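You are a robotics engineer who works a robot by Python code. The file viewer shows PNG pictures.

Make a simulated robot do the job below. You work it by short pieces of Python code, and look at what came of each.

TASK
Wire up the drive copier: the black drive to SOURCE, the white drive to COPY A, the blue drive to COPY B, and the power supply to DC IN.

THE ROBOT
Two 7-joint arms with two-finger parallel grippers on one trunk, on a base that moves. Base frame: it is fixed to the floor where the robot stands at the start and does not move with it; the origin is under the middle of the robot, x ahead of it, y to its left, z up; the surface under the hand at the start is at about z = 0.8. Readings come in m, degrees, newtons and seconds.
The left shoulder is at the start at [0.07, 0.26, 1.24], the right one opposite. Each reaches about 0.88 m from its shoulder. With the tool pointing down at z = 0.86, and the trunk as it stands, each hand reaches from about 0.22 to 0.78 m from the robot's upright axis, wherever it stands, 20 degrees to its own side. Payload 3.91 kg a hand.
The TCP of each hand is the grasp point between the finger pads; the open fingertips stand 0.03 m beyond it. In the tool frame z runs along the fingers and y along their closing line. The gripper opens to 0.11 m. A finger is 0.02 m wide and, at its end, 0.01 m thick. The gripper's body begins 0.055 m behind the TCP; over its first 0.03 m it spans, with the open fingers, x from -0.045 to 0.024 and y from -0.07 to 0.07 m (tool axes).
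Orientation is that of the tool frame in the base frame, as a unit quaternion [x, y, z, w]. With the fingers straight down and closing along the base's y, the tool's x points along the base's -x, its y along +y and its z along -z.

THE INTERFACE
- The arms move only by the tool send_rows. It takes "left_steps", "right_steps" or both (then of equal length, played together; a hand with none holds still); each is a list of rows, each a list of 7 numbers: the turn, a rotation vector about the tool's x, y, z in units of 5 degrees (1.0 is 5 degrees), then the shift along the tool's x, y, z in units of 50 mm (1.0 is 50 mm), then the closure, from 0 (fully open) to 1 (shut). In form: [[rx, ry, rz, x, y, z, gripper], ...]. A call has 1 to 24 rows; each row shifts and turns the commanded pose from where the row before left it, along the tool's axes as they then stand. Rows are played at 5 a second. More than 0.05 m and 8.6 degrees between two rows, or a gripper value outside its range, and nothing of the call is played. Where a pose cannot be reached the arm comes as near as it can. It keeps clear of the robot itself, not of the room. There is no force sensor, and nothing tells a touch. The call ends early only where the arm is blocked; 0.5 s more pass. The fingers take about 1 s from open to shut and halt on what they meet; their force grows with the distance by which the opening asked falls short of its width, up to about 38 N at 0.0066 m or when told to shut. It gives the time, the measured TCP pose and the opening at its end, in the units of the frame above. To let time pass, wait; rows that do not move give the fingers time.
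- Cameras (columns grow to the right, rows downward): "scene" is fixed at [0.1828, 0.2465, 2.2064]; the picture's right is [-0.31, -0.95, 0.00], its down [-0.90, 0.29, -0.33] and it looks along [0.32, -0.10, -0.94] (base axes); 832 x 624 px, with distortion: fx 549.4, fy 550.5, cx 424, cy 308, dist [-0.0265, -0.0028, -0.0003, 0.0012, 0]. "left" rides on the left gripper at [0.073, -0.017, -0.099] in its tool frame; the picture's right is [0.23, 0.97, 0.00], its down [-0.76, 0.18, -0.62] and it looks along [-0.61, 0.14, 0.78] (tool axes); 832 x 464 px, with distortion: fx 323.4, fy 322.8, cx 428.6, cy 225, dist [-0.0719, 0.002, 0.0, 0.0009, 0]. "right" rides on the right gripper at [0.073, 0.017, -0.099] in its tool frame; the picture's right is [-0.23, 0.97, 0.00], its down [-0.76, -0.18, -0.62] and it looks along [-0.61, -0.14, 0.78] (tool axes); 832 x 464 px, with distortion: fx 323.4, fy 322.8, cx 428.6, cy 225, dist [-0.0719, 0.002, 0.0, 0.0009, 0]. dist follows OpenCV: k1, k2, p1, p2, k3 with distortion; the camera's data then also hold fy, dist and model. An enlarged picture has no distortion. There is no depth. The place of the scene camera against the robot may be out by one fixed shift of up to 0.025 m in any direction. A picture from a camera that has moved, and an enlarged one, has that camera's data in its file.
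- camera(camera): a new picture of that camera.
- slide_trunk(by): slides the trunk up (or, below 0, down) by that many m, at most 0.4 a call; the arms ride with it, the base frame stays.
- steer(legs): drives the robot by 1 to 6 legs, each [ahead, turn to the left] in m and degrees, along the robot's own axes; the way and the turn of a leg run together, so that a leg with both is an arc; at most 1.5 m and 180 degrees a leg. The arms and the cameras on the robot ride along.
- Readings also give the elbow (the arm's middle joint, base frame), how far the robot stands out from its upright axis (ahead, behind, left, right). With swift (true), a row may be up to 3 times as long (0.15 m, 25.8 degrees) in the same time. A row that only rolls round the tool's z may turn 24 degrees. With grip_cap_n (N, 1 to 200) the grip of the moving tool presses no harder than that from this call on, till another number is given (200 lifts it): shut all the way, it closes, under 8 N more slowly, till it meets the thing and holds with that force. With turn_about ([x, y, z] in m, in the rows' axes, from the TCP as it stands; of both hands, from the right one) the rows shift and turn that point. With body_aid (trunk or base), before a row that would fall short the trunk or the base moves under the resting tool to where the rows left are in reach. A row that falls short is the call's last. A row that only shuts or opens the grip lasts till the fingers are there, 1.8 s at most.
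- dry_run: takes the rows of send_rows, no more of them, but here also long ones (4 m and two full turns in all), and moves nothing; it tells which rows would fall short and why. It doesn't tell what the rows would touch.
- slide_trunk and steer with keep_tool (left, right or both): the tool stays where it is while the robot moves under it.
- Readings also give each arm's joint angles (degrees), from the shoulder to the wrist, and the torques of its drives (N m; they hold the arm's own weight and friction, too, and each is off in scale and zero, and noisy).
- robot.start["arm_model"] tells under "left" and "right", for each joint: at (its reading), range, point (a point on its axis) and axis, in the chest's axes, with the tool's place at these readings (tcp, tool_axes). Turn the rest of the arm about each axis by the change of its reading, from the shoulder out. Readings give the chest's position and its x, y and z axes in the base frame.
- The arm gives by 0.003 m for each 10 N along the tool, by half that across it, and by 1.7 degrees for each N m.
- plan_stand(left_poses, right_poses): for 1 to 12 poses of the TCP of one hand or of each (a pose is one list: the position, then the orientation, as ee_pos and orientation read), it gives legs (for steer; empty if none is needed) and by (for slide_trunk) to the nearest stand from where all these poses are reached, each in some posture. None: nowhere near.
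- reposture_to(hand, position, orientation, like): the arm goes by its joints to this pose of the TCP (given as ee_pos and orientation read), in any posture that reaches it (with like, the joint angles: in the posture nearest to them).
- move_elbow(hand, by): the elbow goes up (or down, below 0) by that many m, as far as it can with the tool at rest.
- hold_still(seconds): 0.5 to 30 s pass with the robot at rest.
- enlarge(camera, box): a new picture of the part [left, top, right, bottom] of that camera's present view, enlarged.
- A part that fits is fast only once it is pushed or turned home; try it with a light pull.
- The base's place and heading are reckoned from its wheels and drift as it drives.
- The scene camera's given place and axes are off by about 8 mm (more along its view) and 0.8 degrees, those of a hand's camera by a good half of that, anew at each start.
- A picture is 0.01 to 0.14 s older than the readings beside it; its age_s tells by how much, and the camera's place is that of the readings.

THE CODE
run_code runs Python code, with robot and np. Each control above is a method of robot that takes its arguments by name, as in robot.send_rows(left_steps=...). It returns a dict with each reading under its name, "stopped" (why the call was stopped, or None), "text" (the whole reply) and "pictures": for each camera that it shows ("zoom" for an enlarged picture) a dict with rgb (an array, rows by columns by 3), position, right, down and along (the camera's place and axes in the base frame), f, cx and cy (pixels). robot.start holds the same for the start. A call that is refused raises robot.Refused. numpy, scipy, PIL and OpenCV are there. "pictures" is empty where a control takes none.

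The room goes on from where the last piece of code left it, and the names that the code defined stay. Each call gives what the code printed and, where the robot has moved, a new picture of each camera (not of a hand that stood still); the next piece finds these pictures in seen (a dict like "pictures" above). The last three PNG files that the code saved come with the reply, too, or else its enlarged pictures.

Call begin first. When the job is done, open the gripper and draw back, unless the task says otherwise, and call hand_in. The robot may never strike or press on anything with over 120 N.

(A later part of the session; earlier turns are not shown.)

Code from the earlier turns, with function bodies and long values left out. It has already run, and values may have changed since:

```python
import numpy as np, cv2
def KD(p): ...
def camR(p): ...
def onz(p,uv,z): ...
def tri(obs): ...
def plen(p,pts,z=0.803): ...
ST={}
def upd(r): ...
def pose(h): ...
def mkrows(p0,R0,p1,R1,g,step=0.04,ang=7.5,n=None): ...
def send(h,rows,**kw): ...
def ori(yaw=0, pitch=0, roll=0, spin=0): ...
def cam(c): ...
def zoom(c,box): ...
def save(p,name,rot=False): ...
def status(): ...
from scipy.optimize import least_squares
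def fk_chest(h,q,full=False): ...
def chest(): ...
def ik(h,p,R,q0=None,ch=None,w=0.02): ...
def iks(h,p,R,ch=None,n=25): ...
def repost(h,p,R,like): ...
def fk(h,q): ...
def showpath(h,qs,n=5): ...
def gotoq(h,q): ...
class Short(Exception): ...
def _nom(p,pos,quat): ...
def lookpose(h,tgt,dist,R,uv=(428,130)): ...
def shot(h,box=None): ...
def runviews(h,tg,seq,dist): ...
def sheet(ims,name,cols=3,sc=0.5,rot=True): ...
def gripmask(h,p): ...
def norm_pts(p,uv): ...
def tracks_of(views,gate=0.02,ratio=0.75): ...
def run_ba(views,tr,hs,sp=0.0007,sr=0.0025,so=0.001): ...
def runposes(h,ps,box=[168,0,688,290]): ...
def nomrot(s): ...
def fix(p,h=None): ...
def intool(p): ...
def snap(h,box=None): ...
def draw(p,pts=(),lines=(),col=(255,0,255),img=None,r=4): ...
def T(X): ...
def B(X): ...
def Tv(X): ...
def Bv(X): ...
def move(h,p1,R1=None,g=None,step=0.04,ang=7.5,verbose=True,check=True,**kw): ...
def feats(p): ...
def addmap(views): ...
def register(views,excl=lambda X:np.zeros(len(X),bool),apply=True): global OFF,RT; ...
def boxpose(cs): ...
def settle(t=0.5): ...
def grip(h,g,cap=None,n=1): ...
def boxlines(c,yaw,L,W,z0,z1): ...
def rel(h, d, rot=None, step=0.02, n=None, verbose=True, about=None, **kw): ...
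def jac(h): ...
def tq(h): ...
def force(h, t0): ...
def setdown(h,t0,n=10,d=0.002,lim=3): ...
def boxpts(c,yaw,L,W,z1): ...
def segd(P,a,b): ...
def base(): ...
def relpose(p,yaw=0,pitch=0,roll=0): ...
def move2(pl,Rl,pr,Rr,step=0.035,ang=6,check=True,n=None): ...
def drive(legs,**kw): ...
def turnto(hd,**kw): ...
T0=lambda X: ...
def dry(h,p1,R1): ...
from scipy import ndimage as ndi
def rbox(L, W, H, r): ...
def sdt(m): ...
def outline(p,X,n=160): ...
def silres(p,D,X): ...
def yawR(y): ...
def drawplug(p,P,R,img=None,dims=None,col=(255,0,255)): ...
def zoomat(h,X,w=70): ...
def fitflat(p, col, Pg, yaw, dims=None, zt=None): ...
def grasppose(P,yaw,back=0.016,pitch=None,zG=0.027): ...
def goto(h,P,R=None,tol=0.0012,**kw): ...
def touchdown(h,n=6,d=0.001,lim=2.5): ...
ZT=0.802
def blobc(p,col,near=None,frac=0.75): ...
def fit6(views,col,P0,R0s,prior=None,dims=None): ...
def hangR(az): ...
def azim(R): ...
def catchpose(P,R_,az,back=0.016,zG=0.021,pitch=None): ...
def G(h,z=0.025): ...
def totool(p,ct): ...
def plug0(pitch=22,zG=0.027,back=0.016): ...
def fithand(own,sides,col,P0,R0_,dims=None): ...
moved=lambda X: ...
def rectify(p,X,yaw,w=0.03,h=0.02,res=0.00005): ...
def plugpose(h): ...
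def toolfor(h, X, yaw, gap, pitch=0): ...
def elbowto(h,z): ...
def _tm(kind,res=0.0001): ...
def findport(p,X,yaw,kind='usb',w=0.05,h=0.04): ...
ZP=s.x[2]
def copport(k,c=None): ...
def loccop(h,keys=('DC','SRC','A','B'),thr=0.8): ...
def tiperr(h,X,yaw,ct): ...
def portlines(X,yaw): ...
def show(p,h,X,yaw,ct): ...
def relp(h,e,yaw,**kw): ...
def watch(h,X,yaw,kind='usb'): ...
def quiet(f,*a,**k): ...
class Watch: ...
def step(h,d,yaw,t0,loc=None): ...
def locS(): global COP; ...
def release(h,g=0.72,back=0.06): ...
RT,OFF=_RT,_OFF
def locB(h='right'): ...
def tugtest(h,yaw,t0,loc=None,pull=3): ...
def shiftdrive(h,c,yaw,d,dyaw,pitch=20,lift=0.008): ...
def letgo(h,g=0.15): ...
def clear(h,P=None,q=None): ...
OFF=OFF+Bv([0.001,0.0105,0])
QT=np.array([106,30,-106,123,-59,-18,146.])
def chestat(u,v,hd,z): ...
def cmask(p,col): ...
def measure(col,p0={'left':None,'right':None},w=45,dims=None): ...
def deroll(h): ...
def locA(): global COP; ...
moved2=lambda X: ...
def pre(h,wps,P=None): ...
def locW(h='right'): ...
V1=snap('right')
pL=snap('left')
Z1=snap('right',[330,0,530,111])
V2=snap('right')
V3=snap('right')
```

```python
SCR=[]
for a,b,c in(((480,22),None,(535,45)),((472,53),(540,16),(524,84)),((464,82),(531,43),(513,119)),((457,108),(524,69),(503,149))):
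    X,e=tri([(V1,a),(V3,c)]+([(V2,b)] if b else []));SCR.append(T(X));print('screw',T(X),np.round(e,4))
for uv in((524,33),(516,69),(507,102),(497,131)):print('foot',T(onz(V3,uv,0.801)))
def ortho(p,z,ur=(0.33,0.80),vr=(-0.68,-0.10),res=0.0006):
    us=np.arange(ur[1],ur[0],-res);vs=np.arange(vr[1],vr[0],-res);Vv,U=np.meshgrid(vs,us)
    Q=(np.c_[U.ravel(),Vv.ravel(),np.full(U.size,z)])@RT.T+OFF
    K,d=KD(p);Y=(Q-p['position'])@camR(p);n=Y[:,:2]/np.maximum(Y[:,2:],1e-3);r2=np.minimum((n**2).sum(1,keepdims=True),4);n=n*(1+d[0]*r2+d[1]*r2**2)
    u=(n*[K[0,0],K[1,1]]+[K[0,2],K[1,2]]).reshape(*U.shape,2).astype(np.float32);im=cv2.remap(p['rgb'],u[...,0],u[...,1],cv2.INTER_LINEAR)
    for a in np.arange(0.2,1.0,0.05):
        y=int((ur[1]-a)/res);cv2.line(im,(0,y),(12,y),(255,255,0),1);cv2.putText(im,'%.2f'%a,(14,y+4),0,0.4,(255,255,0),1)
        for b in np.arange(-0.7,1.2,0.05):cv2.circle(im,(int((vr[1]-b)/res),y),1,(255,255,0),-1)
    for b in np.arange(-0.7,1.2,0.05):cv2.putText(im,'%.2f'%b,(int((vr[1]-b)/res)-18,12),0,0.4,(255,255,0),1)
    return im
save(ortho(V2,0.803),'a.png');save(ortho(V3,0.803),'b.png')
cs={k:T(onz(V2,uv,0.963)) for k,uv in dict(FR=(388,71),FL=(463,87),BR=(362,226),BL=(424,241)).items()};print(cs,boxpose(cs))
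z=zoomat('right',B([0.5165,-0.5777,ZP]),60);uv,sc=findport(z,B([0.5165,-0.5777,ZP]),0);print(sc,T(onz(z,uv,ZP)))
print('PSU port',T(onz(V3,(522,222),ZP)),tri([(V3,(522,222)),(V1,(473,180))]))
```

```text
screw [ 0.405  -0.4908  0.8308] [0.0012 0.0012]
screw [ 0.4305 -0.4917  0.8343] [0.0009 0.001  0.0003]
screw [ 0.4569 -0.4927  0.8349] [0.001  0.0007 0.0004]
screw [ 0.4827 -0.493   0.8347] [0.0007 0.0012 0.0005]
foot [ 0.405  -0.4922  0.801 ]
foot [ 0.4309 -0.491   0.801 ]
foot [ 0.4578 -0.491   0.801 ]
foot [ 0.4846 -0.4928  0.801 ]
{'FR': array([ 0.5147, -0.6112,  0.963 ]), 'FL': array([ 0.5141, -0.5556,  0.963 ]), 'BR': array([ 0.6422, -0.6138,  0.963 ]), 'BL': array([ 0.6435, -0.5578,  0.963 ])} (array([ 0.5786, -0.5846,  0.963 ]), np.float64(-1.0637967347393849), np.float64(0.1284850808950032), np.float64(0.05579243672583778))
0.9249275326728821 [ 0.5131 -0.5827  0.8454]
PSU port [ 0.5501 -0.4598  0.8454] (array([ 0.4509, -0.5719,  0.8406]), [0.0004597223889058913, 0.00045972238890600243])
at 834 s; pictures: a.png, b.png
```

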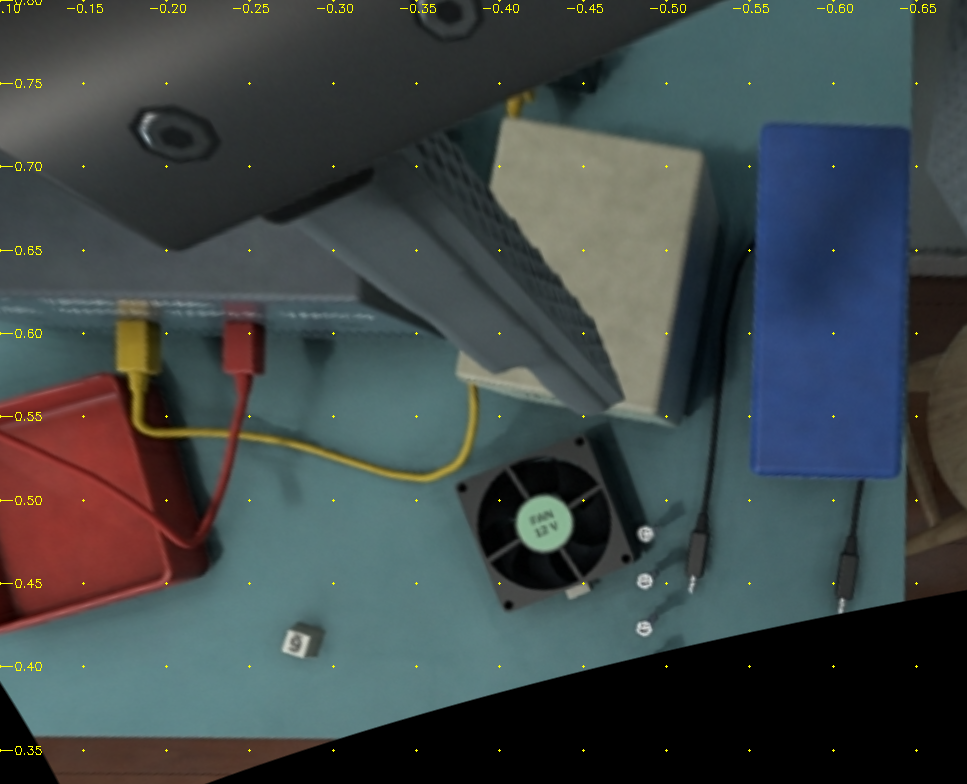

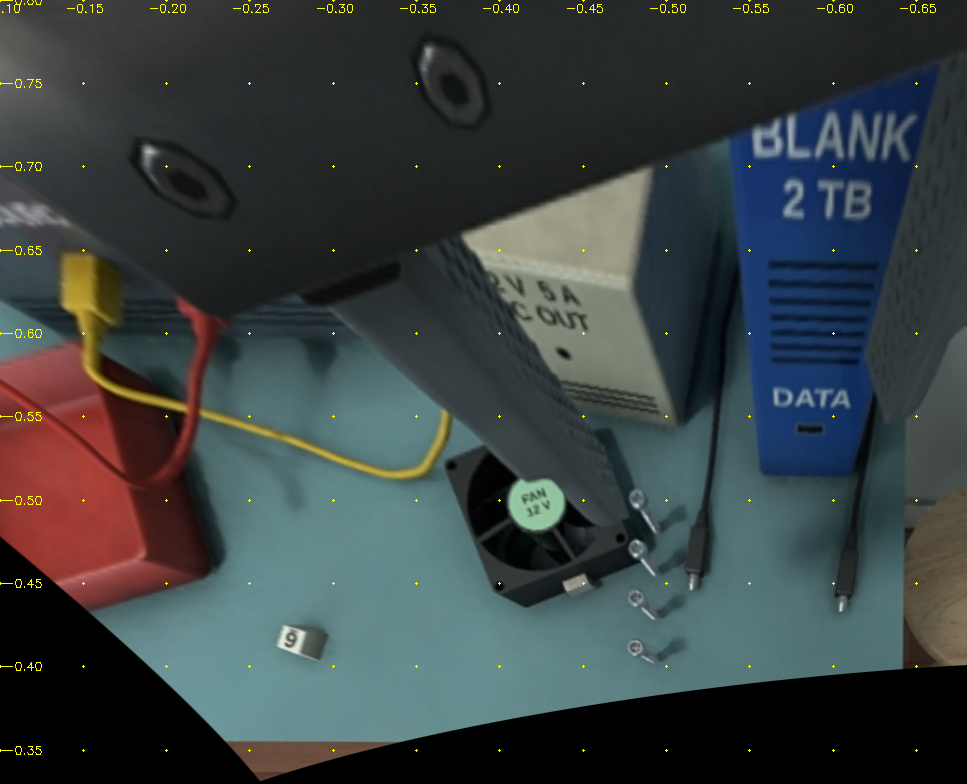

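```python
OFF=OFF+Bv([-0.002,-0.0055,0]);SCR=[s+[0.002,0.0055,0] for s in SCR]
SCRP=np.array([[s[0],s[1],z] for s in SCR for z in(0.805,0.82,0.835)])
SCRREF=cam('scene');SZREF=zoom('scene',[680,290,800,380])
grip('right',0.78)
Rp=ori(-1,28)
def tipat(X,R_): return B(X)-R_[:,2]*0.03+R_[:,0]*0.01   # front edge of the fingertips at X
Pp=tipat([0.500,-0.5775,0.832],Rp);print(T(Pp))
pre('right',[(Pp+Bv([-0.02,0,0.06]),Rp),(Pp,Rp),(Pp+Bv([0.055,0,0]),Rp)],SCRP)
print(dry('right',Pp+Bv([-0.02,0,0.06]),Rp));save(SZREF,'a.png')
```

```text
right width 0.024 None
[ 0.4771 -0.5771  0.8538]
[ 0.457 -0.577  0.914] [ 21  47 -47 103 -42 -51  91] 0.0 41 [ 0.14 -0.75  1.17] {'upper': 440, 'fore': 287, 'wrist': 173, 'body': 114, 'cam': 139, 'fing': 78}
[ 0.477 -0.577  0.854] [ 14  38 -39  89 -30 -48  69] 0.0 54 [ 0.13 -0.7   1.13] {'upper': 394, 'fore': 227, 'wrist': 120, 'body': 55, 'cam': 86, 'fing': 61}
[ 0.532 -0.577  0.854] [ 22  33 -39  78 -32 -45  67] 0.0 52 [ 0.18 -0.68  1.13] {'upper': 357, 'fore': 220, 'wrist': 119, 'body': 55, 'cam': 74, 'fing': 73}
every row is in reach
at 835 s; pictures: scene, right, a.png
```

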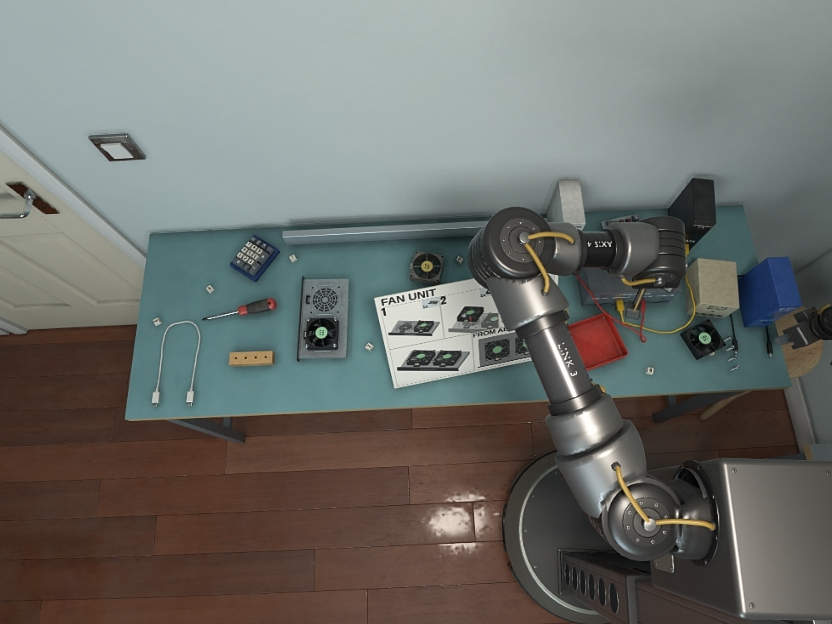

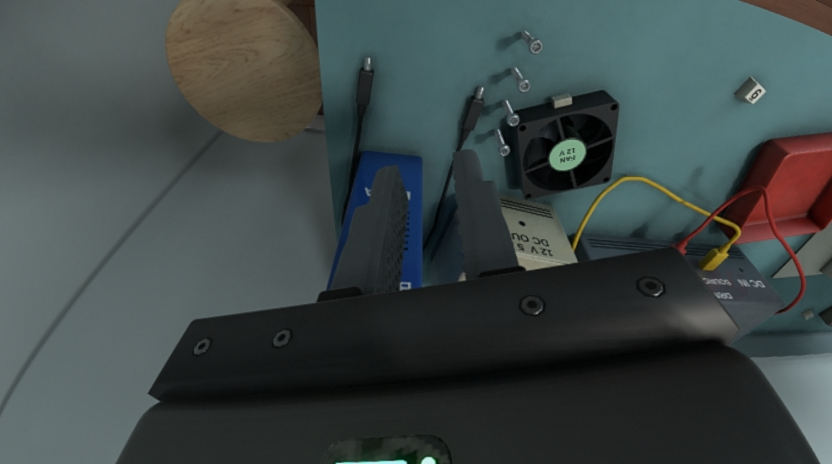

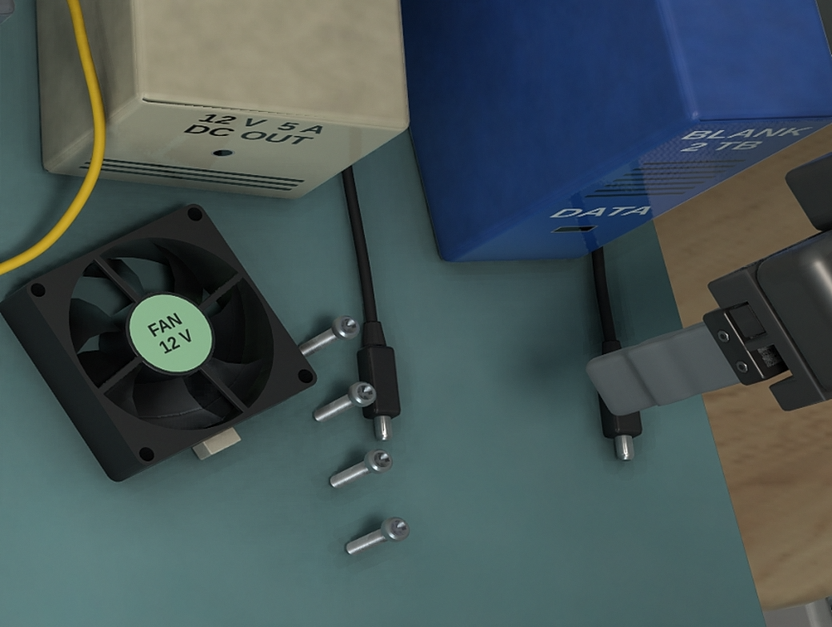

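```python
move('right',Pp+Bv([-0.02,0,0.06]),Rp,step=0.02,ang=4)
goto('right',Pp,Rp,step=0.015);print(clear('right',SCRP),T(ST['right_elbow']))
t0=tq('right')
for i in range(10):
    rel('right',[0.004,0,0],n=1,verbose=False);settle();F=force('right',t0);u=T(pose('right')[0]);print(u,F.round(1))
    if F[0]>18:break
save(zoom('scene',[680,290,800,380]),'a.png')
```

```text
right at T [ 0.4592 -0.5763  0.9145] err mm [2.1 0.8 0.7] deg [-0.  -0.5 -0. ] w 0.024 q [  68   48 -121  105  -19  -43  121]
right at T [ 0.4774 -0.5756  0.8531] err mm [ 0.3  1.5 -0.7] w 0.024 q [  62   42 -122   91  -13  -38  117]
{'upper': 451, 'fore': 238, 'wrist': 118, 'body': 53, 'cam': 85, 'fing': 61} [ 0.2868 -0.7381  1.2668]
[ 0.4799 -0.5758  0.8535] [-0.4 -0.1  0.4]
[ 0.4849 -0.5752  0.8539] [-0.5 -0.6  1.1]
[ 0.4883 -0.5756  0.8532] [ 0.5 -0.4  1.1]
[ 0.4919 -0.5761  0.8534] [ 3.5 -0.4  1.7]
[ 0.491  -0.5744  0.8533] [10.6 -0.3  0.8]
[ 0.4955 -0.5758  0.8528] [ 8.5 -0.6  3.5]
[ 0.4995 -0.575   0.8537] [10.4 -0.6  1.9]
[ 0.5024 -0.576   0.8543] [10.  -0.6  2.8]
[ 0.5078 -0.5765  0.8526] [11.6 -0.4  1. ]
[ 0.5121 -0.5751  0.8522] [11.3 -0.3  1.2]
at 853 s; pictures: scene, right, a.png
```

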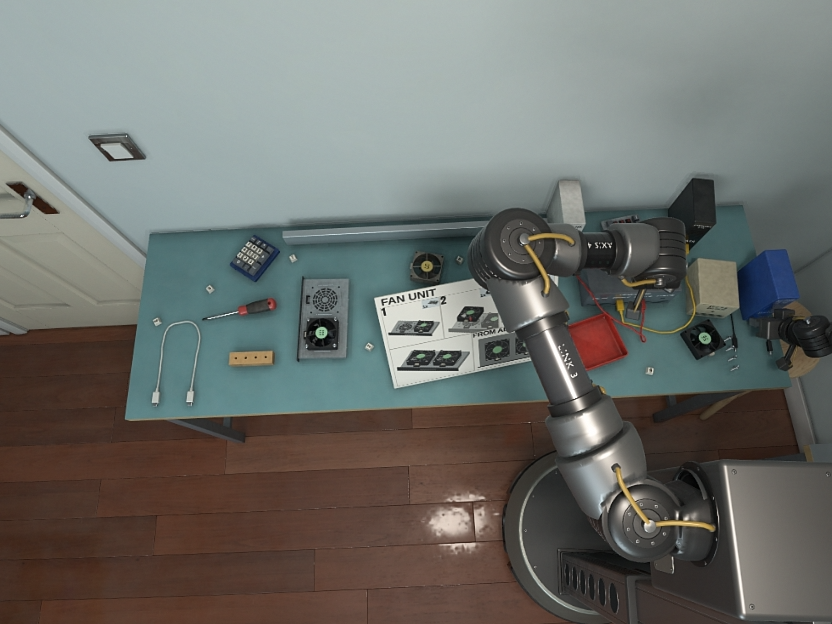

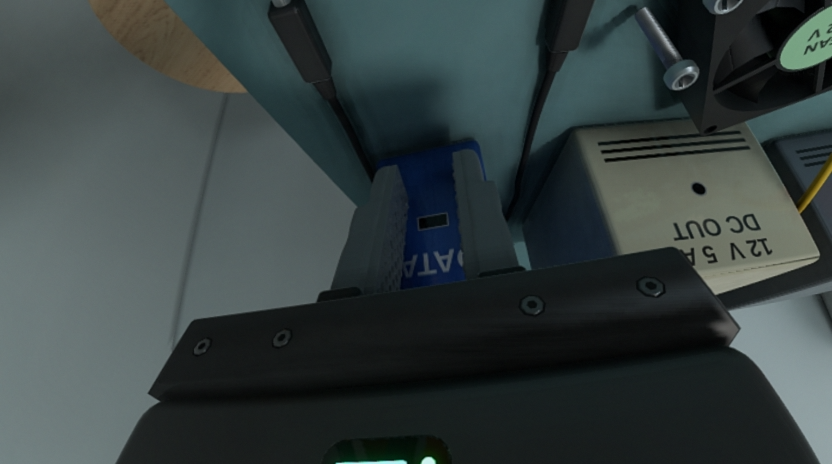

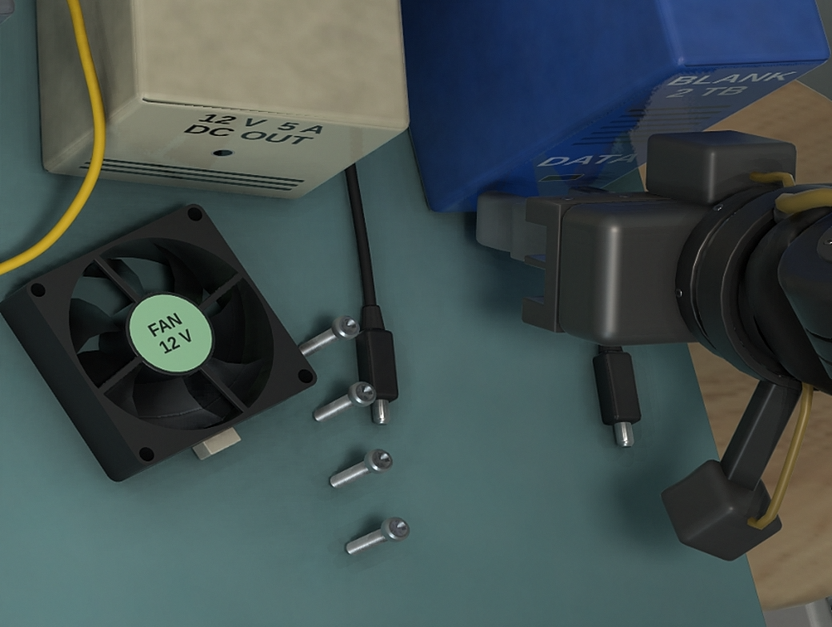

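```python
for i in range(4):
    rel('right',[0.00425,0,0],n=1,verbose=False);settle();F=force('right',t0);u=T(pose('right')[0]);print(u,F.round(1))
    if F[0]>18:break
rel('right',[-0.03,0,0.0],step=0.01);rel('right',[-0.02,0,0.05],step=0.02);settle()
X=B([0.553,-0.577,ZP]);z=zoomat('right',X,70);uv,sc=findport(z,X,0);print(sc,T(onz(z,uv,ZP)))
save(zoom('scene',[680,290,800,380]),'a.png')
```

```text
[ 0.516  -0.5752  0.8533] [12.6 -0.6  0.8]
[ 0.5207 -0.5756  0.8524] [12.  -0.2  0.3]
[ 0.5252 -0.5756  0.8533] [11.3 -0.4  1.2]
[ 0.5282 -0.5763  0.8539] [11.6 -0.3  2.7]
right at T [ 0.5039 -0.5752  0.853 ] moved mm [-24.4   1.1  -0.9] w 0.0236
right at T [ 0.4834 -0.5759  0.902 ] moved mm [-20.4  -0.7  49. ] w 0.0236
0.9636601805686951 [ 0.5522 -0.5783  0.8454]
at 860 s; pictures: scene, right, a.png
```

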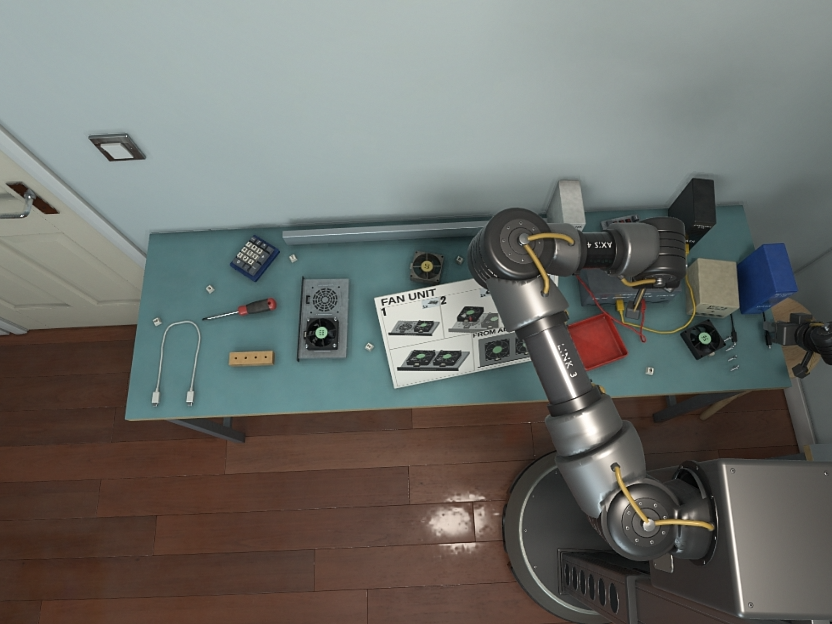

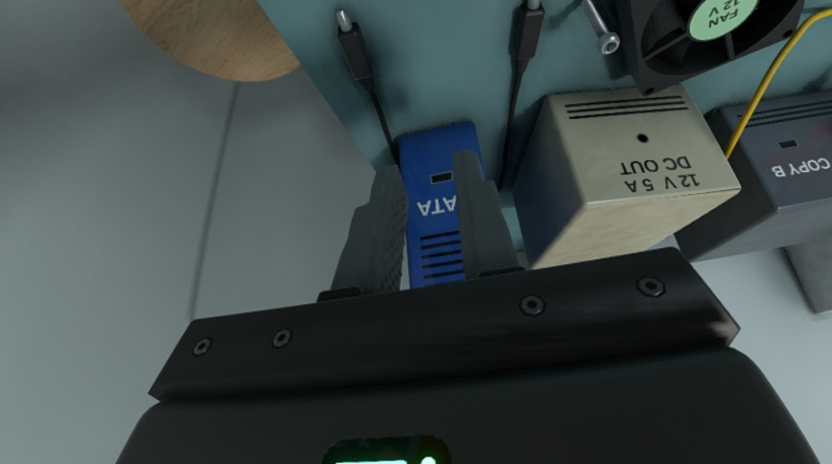

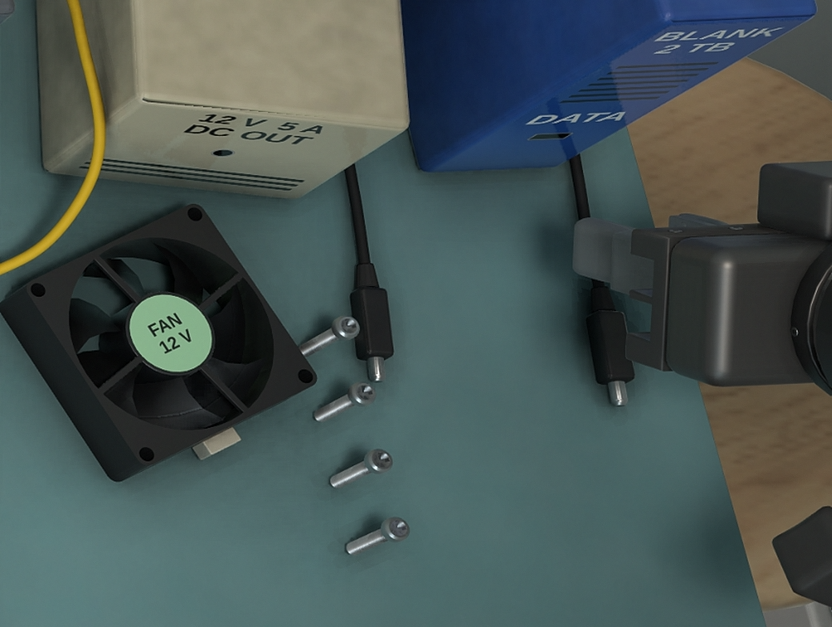

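```python
BP=np.array([0.5522,-0.5783,ZP])
move('right',B([0.47,-0.605,0.875]),ori(3,10),step=0.015,ang=4);settle()
z=zoomat('right',B([0.48,-0.605,0.807]),70);save(z,'a.png');ZB=z
z2=zoomat('right',B([0.49,-0.515,0.807]),70);save(z2,'b.png')
```

```text
right at T [ 0.4703 -0.605   0.8766] err mm [0.3 0.  1.6] deg [0.3 0.2 0.3] w 0.0236 q [  71   41 -120   86  -37  -17  123]
at 862 s; pictures: scene, right, a.png, b.png
```

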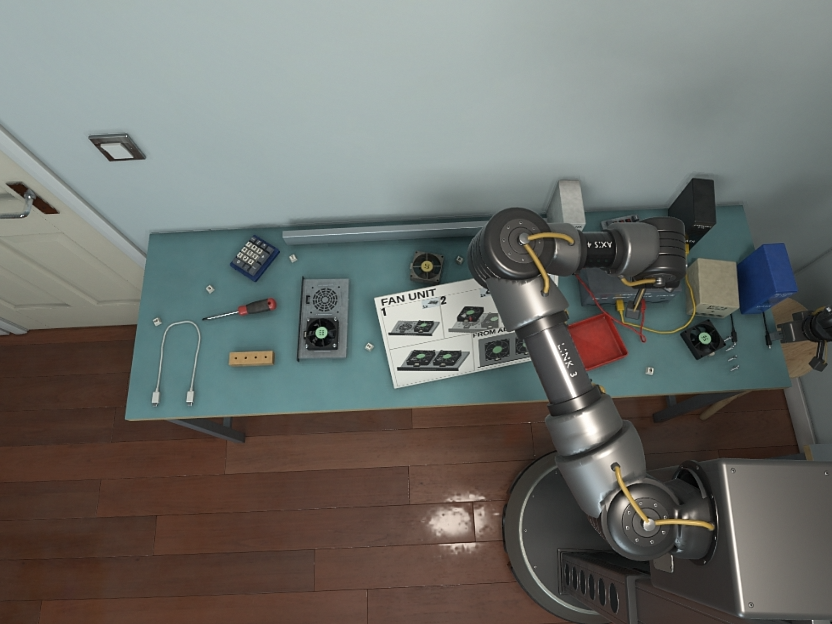

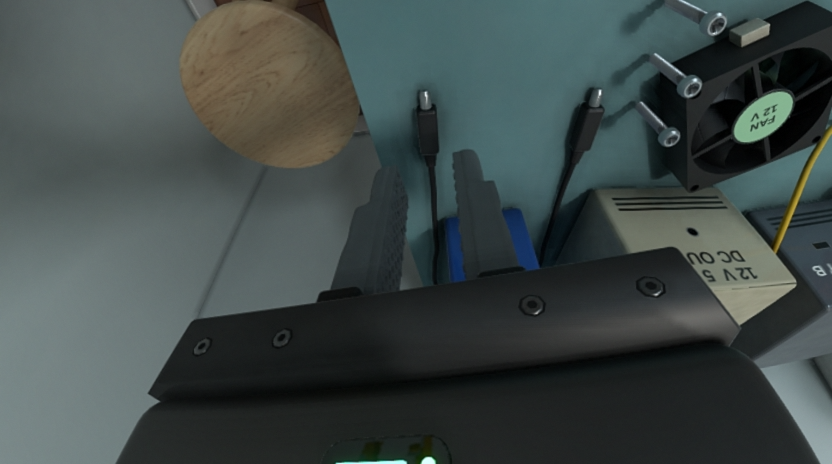

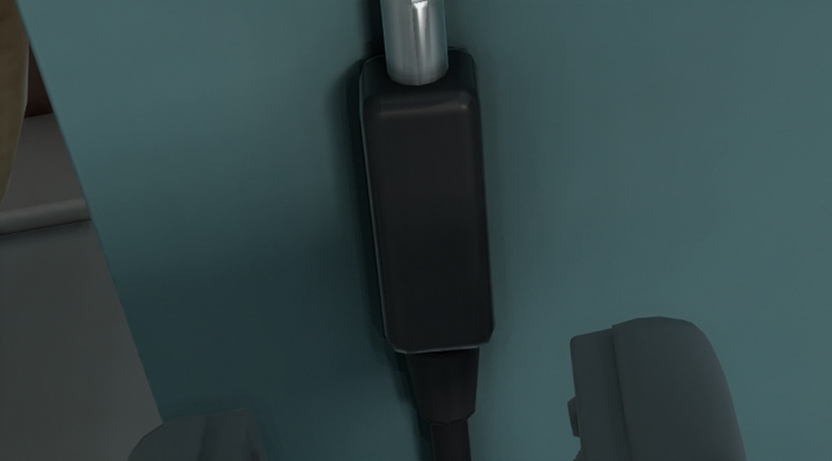

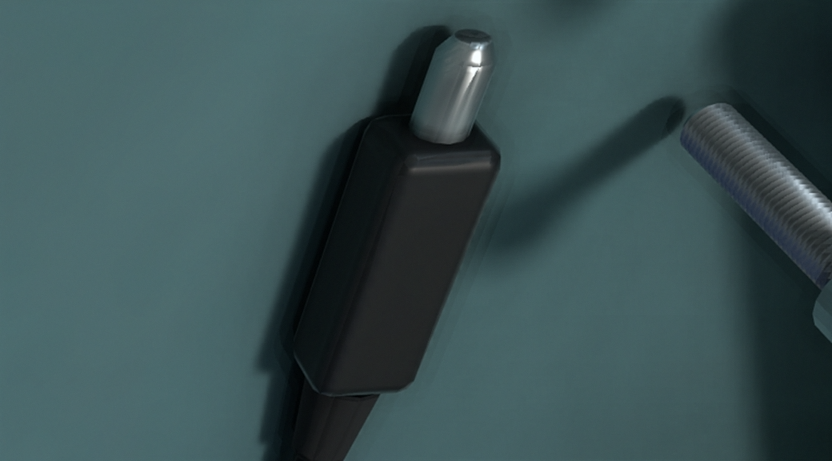

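```python
ZB1=zoomat('right',B([0.474,-0.603,0.807]),70);ZB2=z2
Ds=[sdt(cmask(p,'black')) for p in(ZB1,ZB2)]
c1=T(onz(ZB1,blobc(ZB1,'black',np.array([416,230])),0.807));c2=T(onz(ZB2,(400,260),0.807));print(c1,c2)
def f(x):
    X=rbox(x[6],x[7],x[8],0.0018);o=[]
    for k,(p,D) in enumerate(zip((ZB1,ZB2),Ds)):
        o.append(silres(p,D,B([x[3*k],x[3*k+1],ZT+x[8]/2])+X@yawR(x[3*k+2]*1000).T))
    return np.concatenate(o)
x0=[c1[0]-0.014,c1[1],0.173,c2[0]-0.014,c2[1],0.173,0.027,0.0105,0.0105]
s=least_squares(f,x0,loss='cauchy',f_scale=5,x_scale=0.001);s=least_squares(f,s.x,loss='cauchy',f_scale=1.5,x_scale=0.001);print(s.x.round(4),np.median(abs(s.fun)))
BD=(s.x[6],s.x[7],s.x[8],0.0018,0.010,0.0055,0.0055)
ims=[drawplug(p,B([s.x[3*k],s.x[3*k+1],ZT+s.x[8]/2]),yawR(s.x[3*k+2]*1000),dims=BD) for k,p in enumerate((ZB1,ZB2))]
save(ims[0],'a.png');save(ims[1],'b.png');LP=s.x[:3].copy()
```

```text
[ 0.4741 -0.6028  0.807 ] [ 0.4931 -0.5145  0.807 ]
[ 0.4684 -0.6022  0.173   0.484  -0.5099  0.1722  0.0278  0.0099  0.003 ] 0.7244758153666064
at 862 s; pictures: a.png, b.png
```

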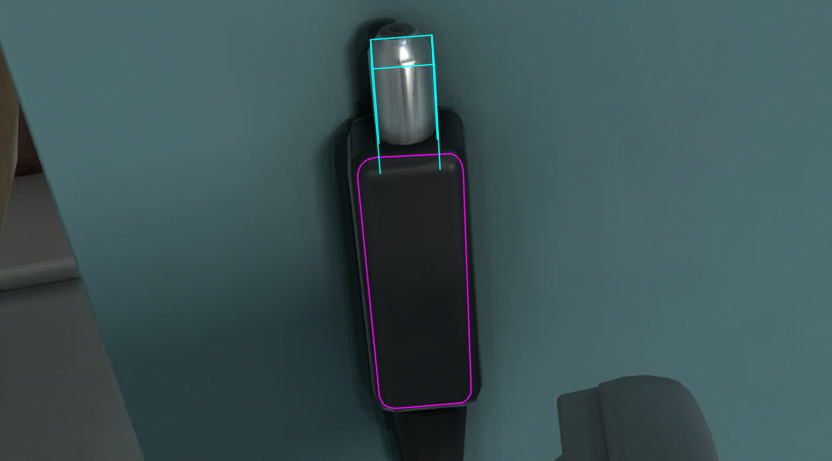

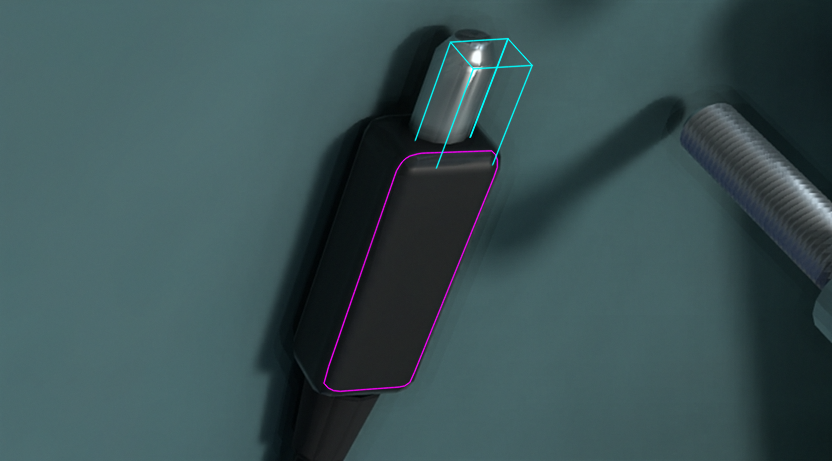

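```python
_cm=cmask
DARK=105
def cmask(p,col):
    if col=='dark':
        a=cv2.GaussianBlur(p['rgb'].astype(np.float32),(0,0),0.8);s=a.sum(2)+1e-3
        return ndi.binary_fill_holes(ndi.binary_opening((s<DARK)|(((a[...,1]-a[...,0])/s<0.04)&(s<170)),iterations=1))
    return _cm(p,col)
# corners read by eye from the two enlarged pictures (top face, z = table + H)
for p,cs in((ZB1,[(356,153),(466,150),(476,408),(376,412)]),(ZB2,[(402,153),(502,152),(414,392),(318,394)])):
    Q=np.array([T(onz(p,c,0.8122)) for c in cs]);print(Q.mean(0),'W',np.linalg.norm(Q[0]-Q[1]).round(4),np.linalg.norm(Q[2]-Q[3]).round(4),'L',np.linalg.norm(Q[1]-Q[2]).round(4),np.linalg.norm(Q[0]-Q[3]).round(4))
    d=(Q[0]+Q[1]-Q[2]-Q[3])/2;yw=np.degrees(np.arctan2(d[1],d[0]));print(yw)
    BD=(0.028,0.0105,0.0105,0.0015,0.010,0.0055,0.0055)
    P=Q.mean(0)+d/np.linalg.norm(d)*0.014;P[2]=0.807
    if p is ZB1: PB,yB=P,yw
    save(drawplug(p,B(P),yawR(yw),dims=BD),'a.png' if p is ZB1 else 'b.png')
```

```text
[ 0.4769 -0.6031  0.8122] W 0.0096 0.0099 L 0.0273 0.0274
172.5727288846933
[ 0.4918 -0.5159  0.8122] W 0.0095 0.0102 L 0.027 0.027
173.26143783353925
at 862 s; pictures: a.png, b.png
```

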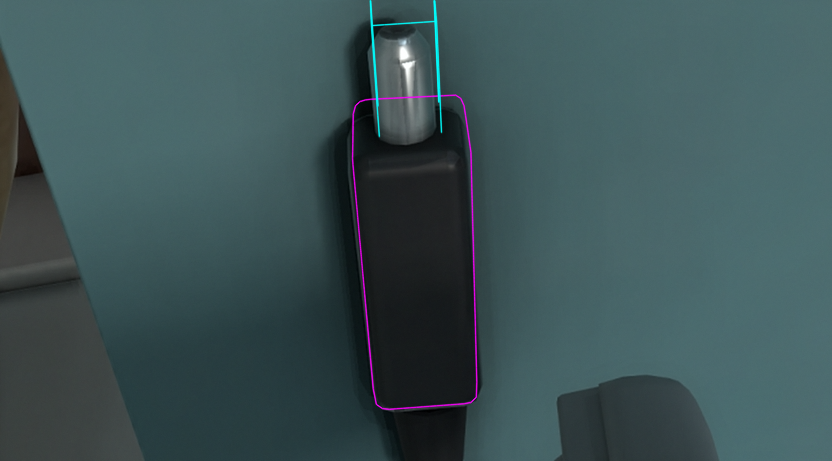

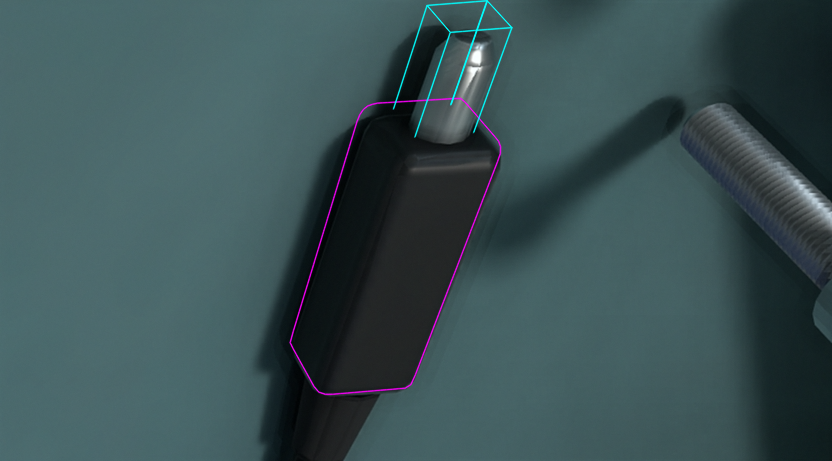

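```python
BD=(0.027,0.0106,0.0102,0.0015,0.009,0.0055,0.0055)
Rg=ori(-7.4,5);Pg=B([0.4775,-0.6032,0.807])-Rg[:,2]*0.027
goto('right',Pg+[0,0,0.002],Rg,step=0.012);print(clear('right',SCRP))
touchdown('right',n=6);rel('right',[0,0,0.002],n=1)
grip('right',0.87);grip('right',1.0);settle();t0=tq('right')
rel('right',[0,0,0.003],n=1)
for i in range(3):
    rel('right',[-0.01,0.0005,0],n=3,verbose=False);settle();print(force('right',t0).round(1))
save(zoom('scene',[680,290,800,380]),'a.png')
```

```text
right at T [ 0.4758 -0.6039  0.8357] err mm [ 0.7 -1.  -0.2] w 0.0236 q [  65   35 -117   74  -41  -12  131]
{'upper': 433, 'fore': 251, 'wrist': 134, 'body': 65, 'cam': 107, 'fing': 89}
  z 0.8345 [-0.  -0.7  0.2]
  z 0.8345 [ 0.2 -0.2  0. ]
  z 0.8336 [-0.4 -0.2  0.9]
  z 0.8336 [ 0.3 -0.4 -0.1]
  z 0.8311 [-0.4 -0.4  1.2]
  z 0.8305 [-0.5  0.3 -1. ]
right at T [ 0.476  -0.6032  0.8312] moved mm [-0.1  0.3  0.7] w 0.0236
right width 0.0149 None
right width 0.0099 None
right at T [ 0.476  -0.6027  0.8342] moved mm [-0.1  0.2  2.3] w 0.0099
[-4.   0.1 -0.1]
[-7.4  1.  -1.4]
[-8.7  1.1 -0.6]
at 879 s; pictures: scene, right, a.png
```

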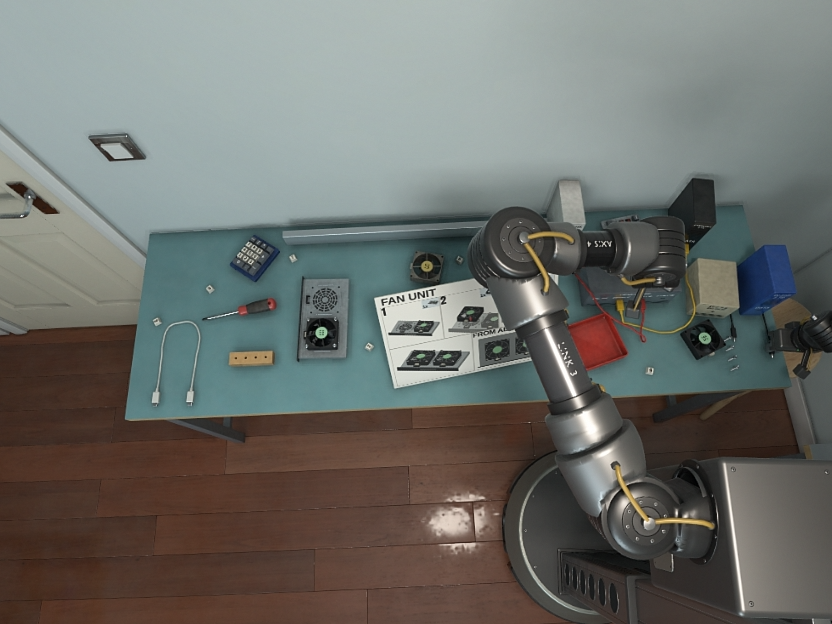

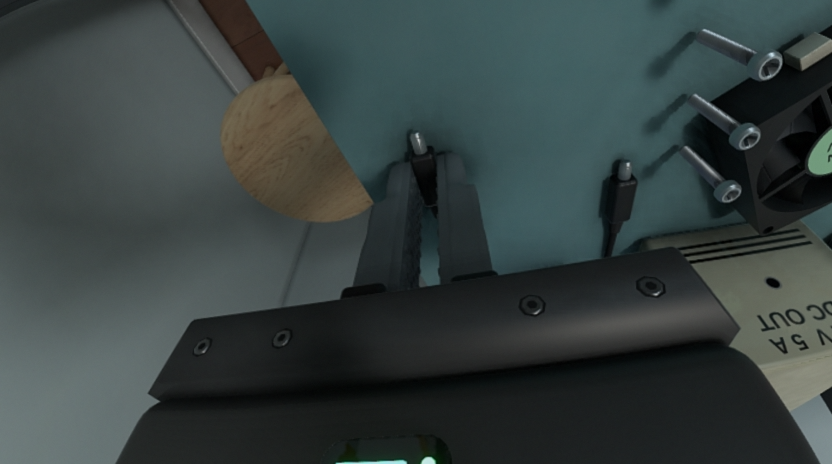

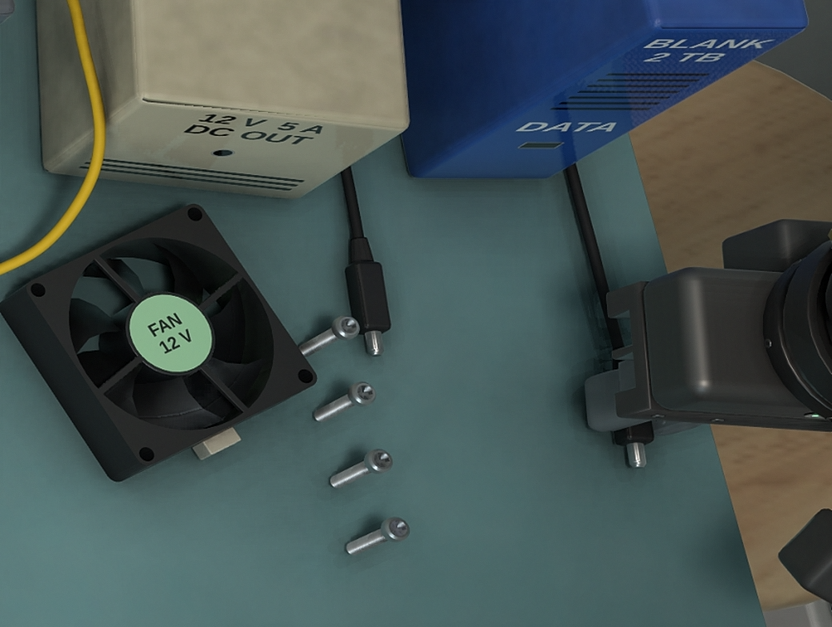

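```python
rel('right',[0.008,0,0],n=2);settle();print(force('right',t0).round(1))
rel('right',[0,0,-0.002],n=1);grip('right',0.78);rel('right',[-0.005,0,0.06],step=0.015)
move('right',B([0.46,-0.62,1.02]),ori(30,0),step=0.03)
for P,R_ in(([0.60,-0.62,1.04],ori(80,5)),([0.66,-0.62,1.04],ori(100,10)),([0.70,-0.60,1.03],ori(120,10))):
    print(dry('right',B(P),R_)[:150])
```

```text
right at T [ 0.4534 -0.6023  0.8351] moved mm [ 4.  -0.  -0.7] w 0.0099
[-1.8  1.1 -0.8]
right at T [ 0.4546 -0.6023  0.8324] moved mm [ 1.1 -0.3 -2.6] w 0.0099
right width 0.0238 None
right at T [ 0.4471 -0.6023  0.8926] moved mm [-5.9 -1.  60.6] w 0.0238
right at T [ 0.4611 -0.6184  1.0206] err mm [1.1 1.6 0.6] deg [0.1 0.4 0.3] w 0.0238 q [  90   45 -121   99  -60   -4  107]
every row is in reach
every row is in reach
right hand would fall short: row 11, 12, 13 (row 11: joint 3 at its end (1 is at the shoulder); short by 0.007 m and 3.0 degrees; the last pose is in
at 884 s; pictures: scene, right
```

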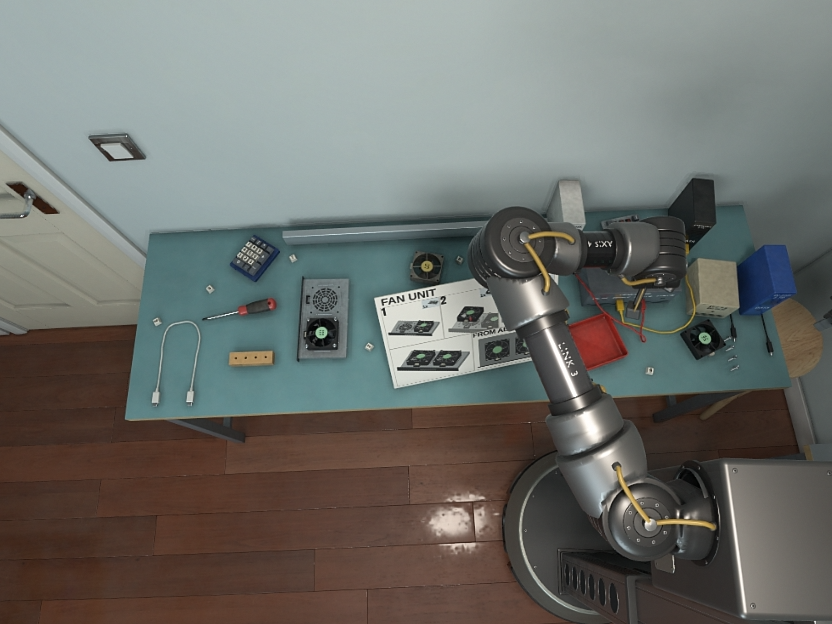

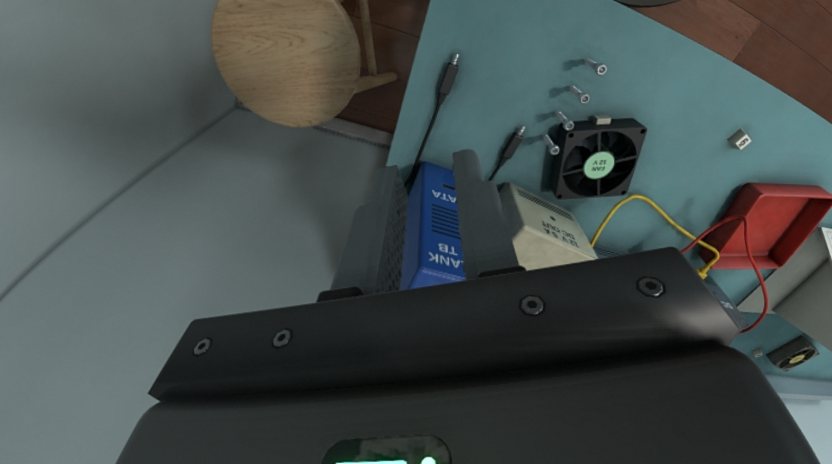

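```python
p=snap('right');print('room corner',T(onz(p,(238,100),0.0)))
grip('right',0.2)
move('right',B([0.56,-0.62,1.04]),ori(70,5),step=0.03);print(T(ST['right_elbow']))
move('right',B([0.665,-0.62,1.03]),ori(100,5),step=0.03);settle();print(T(ST['right_elbow']))
p=snap('right');save(p,'a.png',True);save(zoomat('right',B([0.68,-0.60,0.805]),90),'b.png',True)
```

```text
room corner [ 0.9002 -1.193  -0.    ]
right width 0.0882 None
right at T [ 0.5585 -0.6199  1.0405] err mm [-1.5  0.1  0.5] deg [0.2 0.4 0.4] w 0.0882 q [  93   36 -124   77  -54   12   58]
[ 0.354  -0.7111  1.4208]
right at T [ 0.6643 -0.6188  1.0302] err mm [-0.7  1.2  0.2] deg [-0.1 -0.2 -0.2] w 0.0882 q [  81    8 -147   18  -49   54   20]
[ 0.4187 -0.5507  1.3416]
at 889 s; pictures: scene, right, a.png, b.png
```

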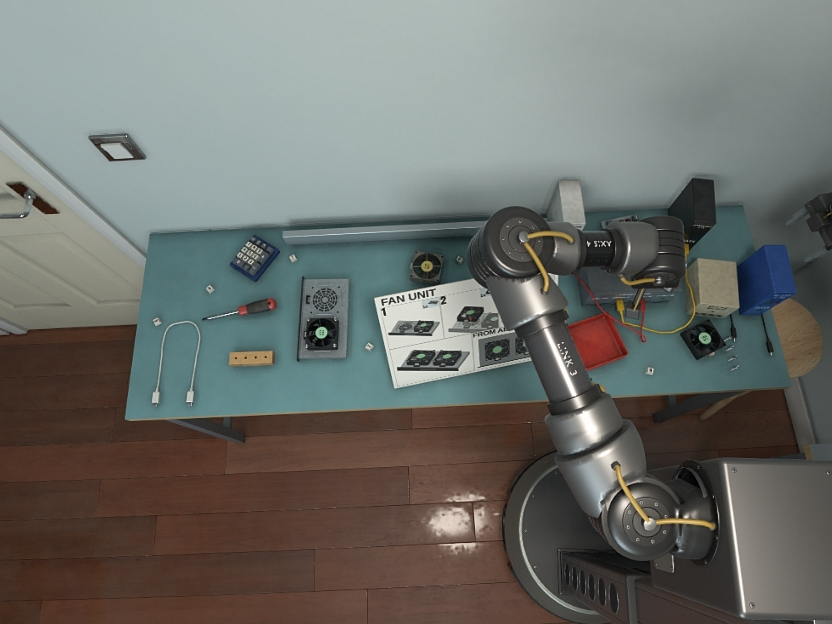

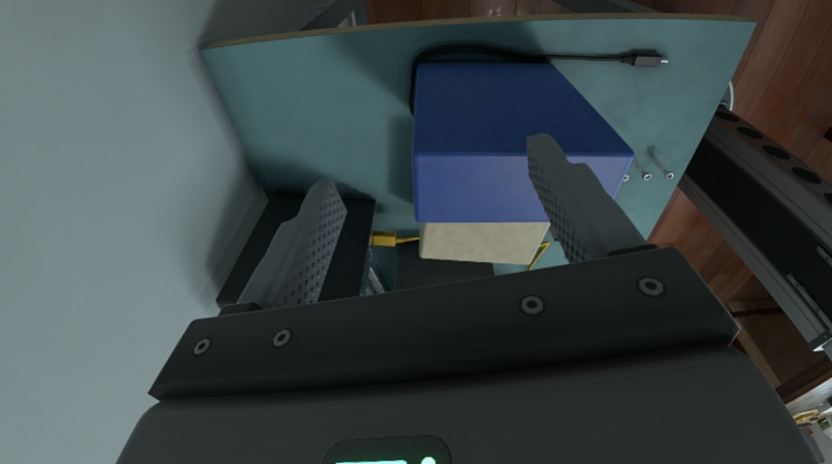

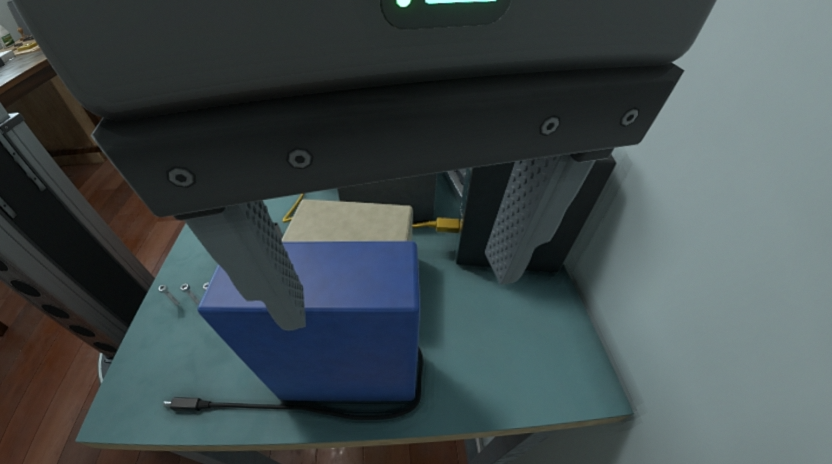

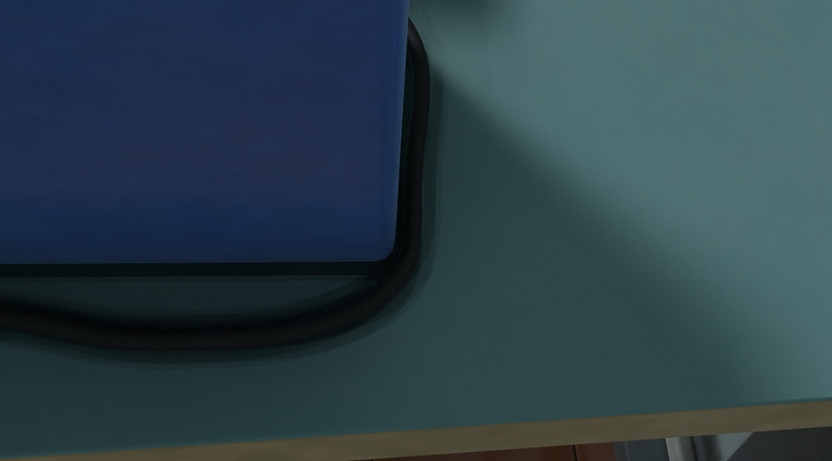

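```python
for n,uv in(('BR',(414,152)),('FR',(636,154)),('BL',(415,222))):print(n,T(onz(p,uv,0.963)))
move('right',B([0.55,-0.60,1.08]),ori(60,5),step=0.03);settle()
V4=snap('right');save(V4,'a.png')
save(ortho(V4,0.963,res=0.0006),'b.png')
P,R_,_=fk('right',QT);move('right',P,R_);status()
```

```text
BR [ 0.6746 -0.6068  0.963 ]
FR [ 0.5466 -0.5972  0.963 ]
BL [ 0.6793 -0.5536  0.963 ]
right at T [ 0.5497 -0.6042  1.0801] err mm [-0.3 -4.2  0.1] deg [ 0.2 -0.3  0.1] w 0.0882 q [  89   41 -103   83  -71    3   67]
right at T [ 0.5134 -0.3784  1.216 ] err mm [-0.5  3.2  3. ] deg [-0.4  0.2  0. ] w 0.0882 q [ 99  31 -93 123 -70 -18 146]
left [ 0.5369 -0.1426  1.2147] 0.0307 [106.3, 30.6, -104.5, 123.2, -59.9, -17.0, 146.0] elbow [0.45   0.1757 1.5034]
right [ 0.5134 -0.3784  1.216 ] 0.0882 [99.1, 30.8, -93.2, 122.6, -70.3, -17.9, 145.6] elbow [ 0.3739 -0.6797  1.4646]
[-0.0257, -0.2191, -18.5] [-0.0303, -0.2169, 1.409] [-0.926, 0.014] [0.569, 0.284, 0.499, 0.49]
at 893 s; pictures: scene, right, a.png, b.png
```

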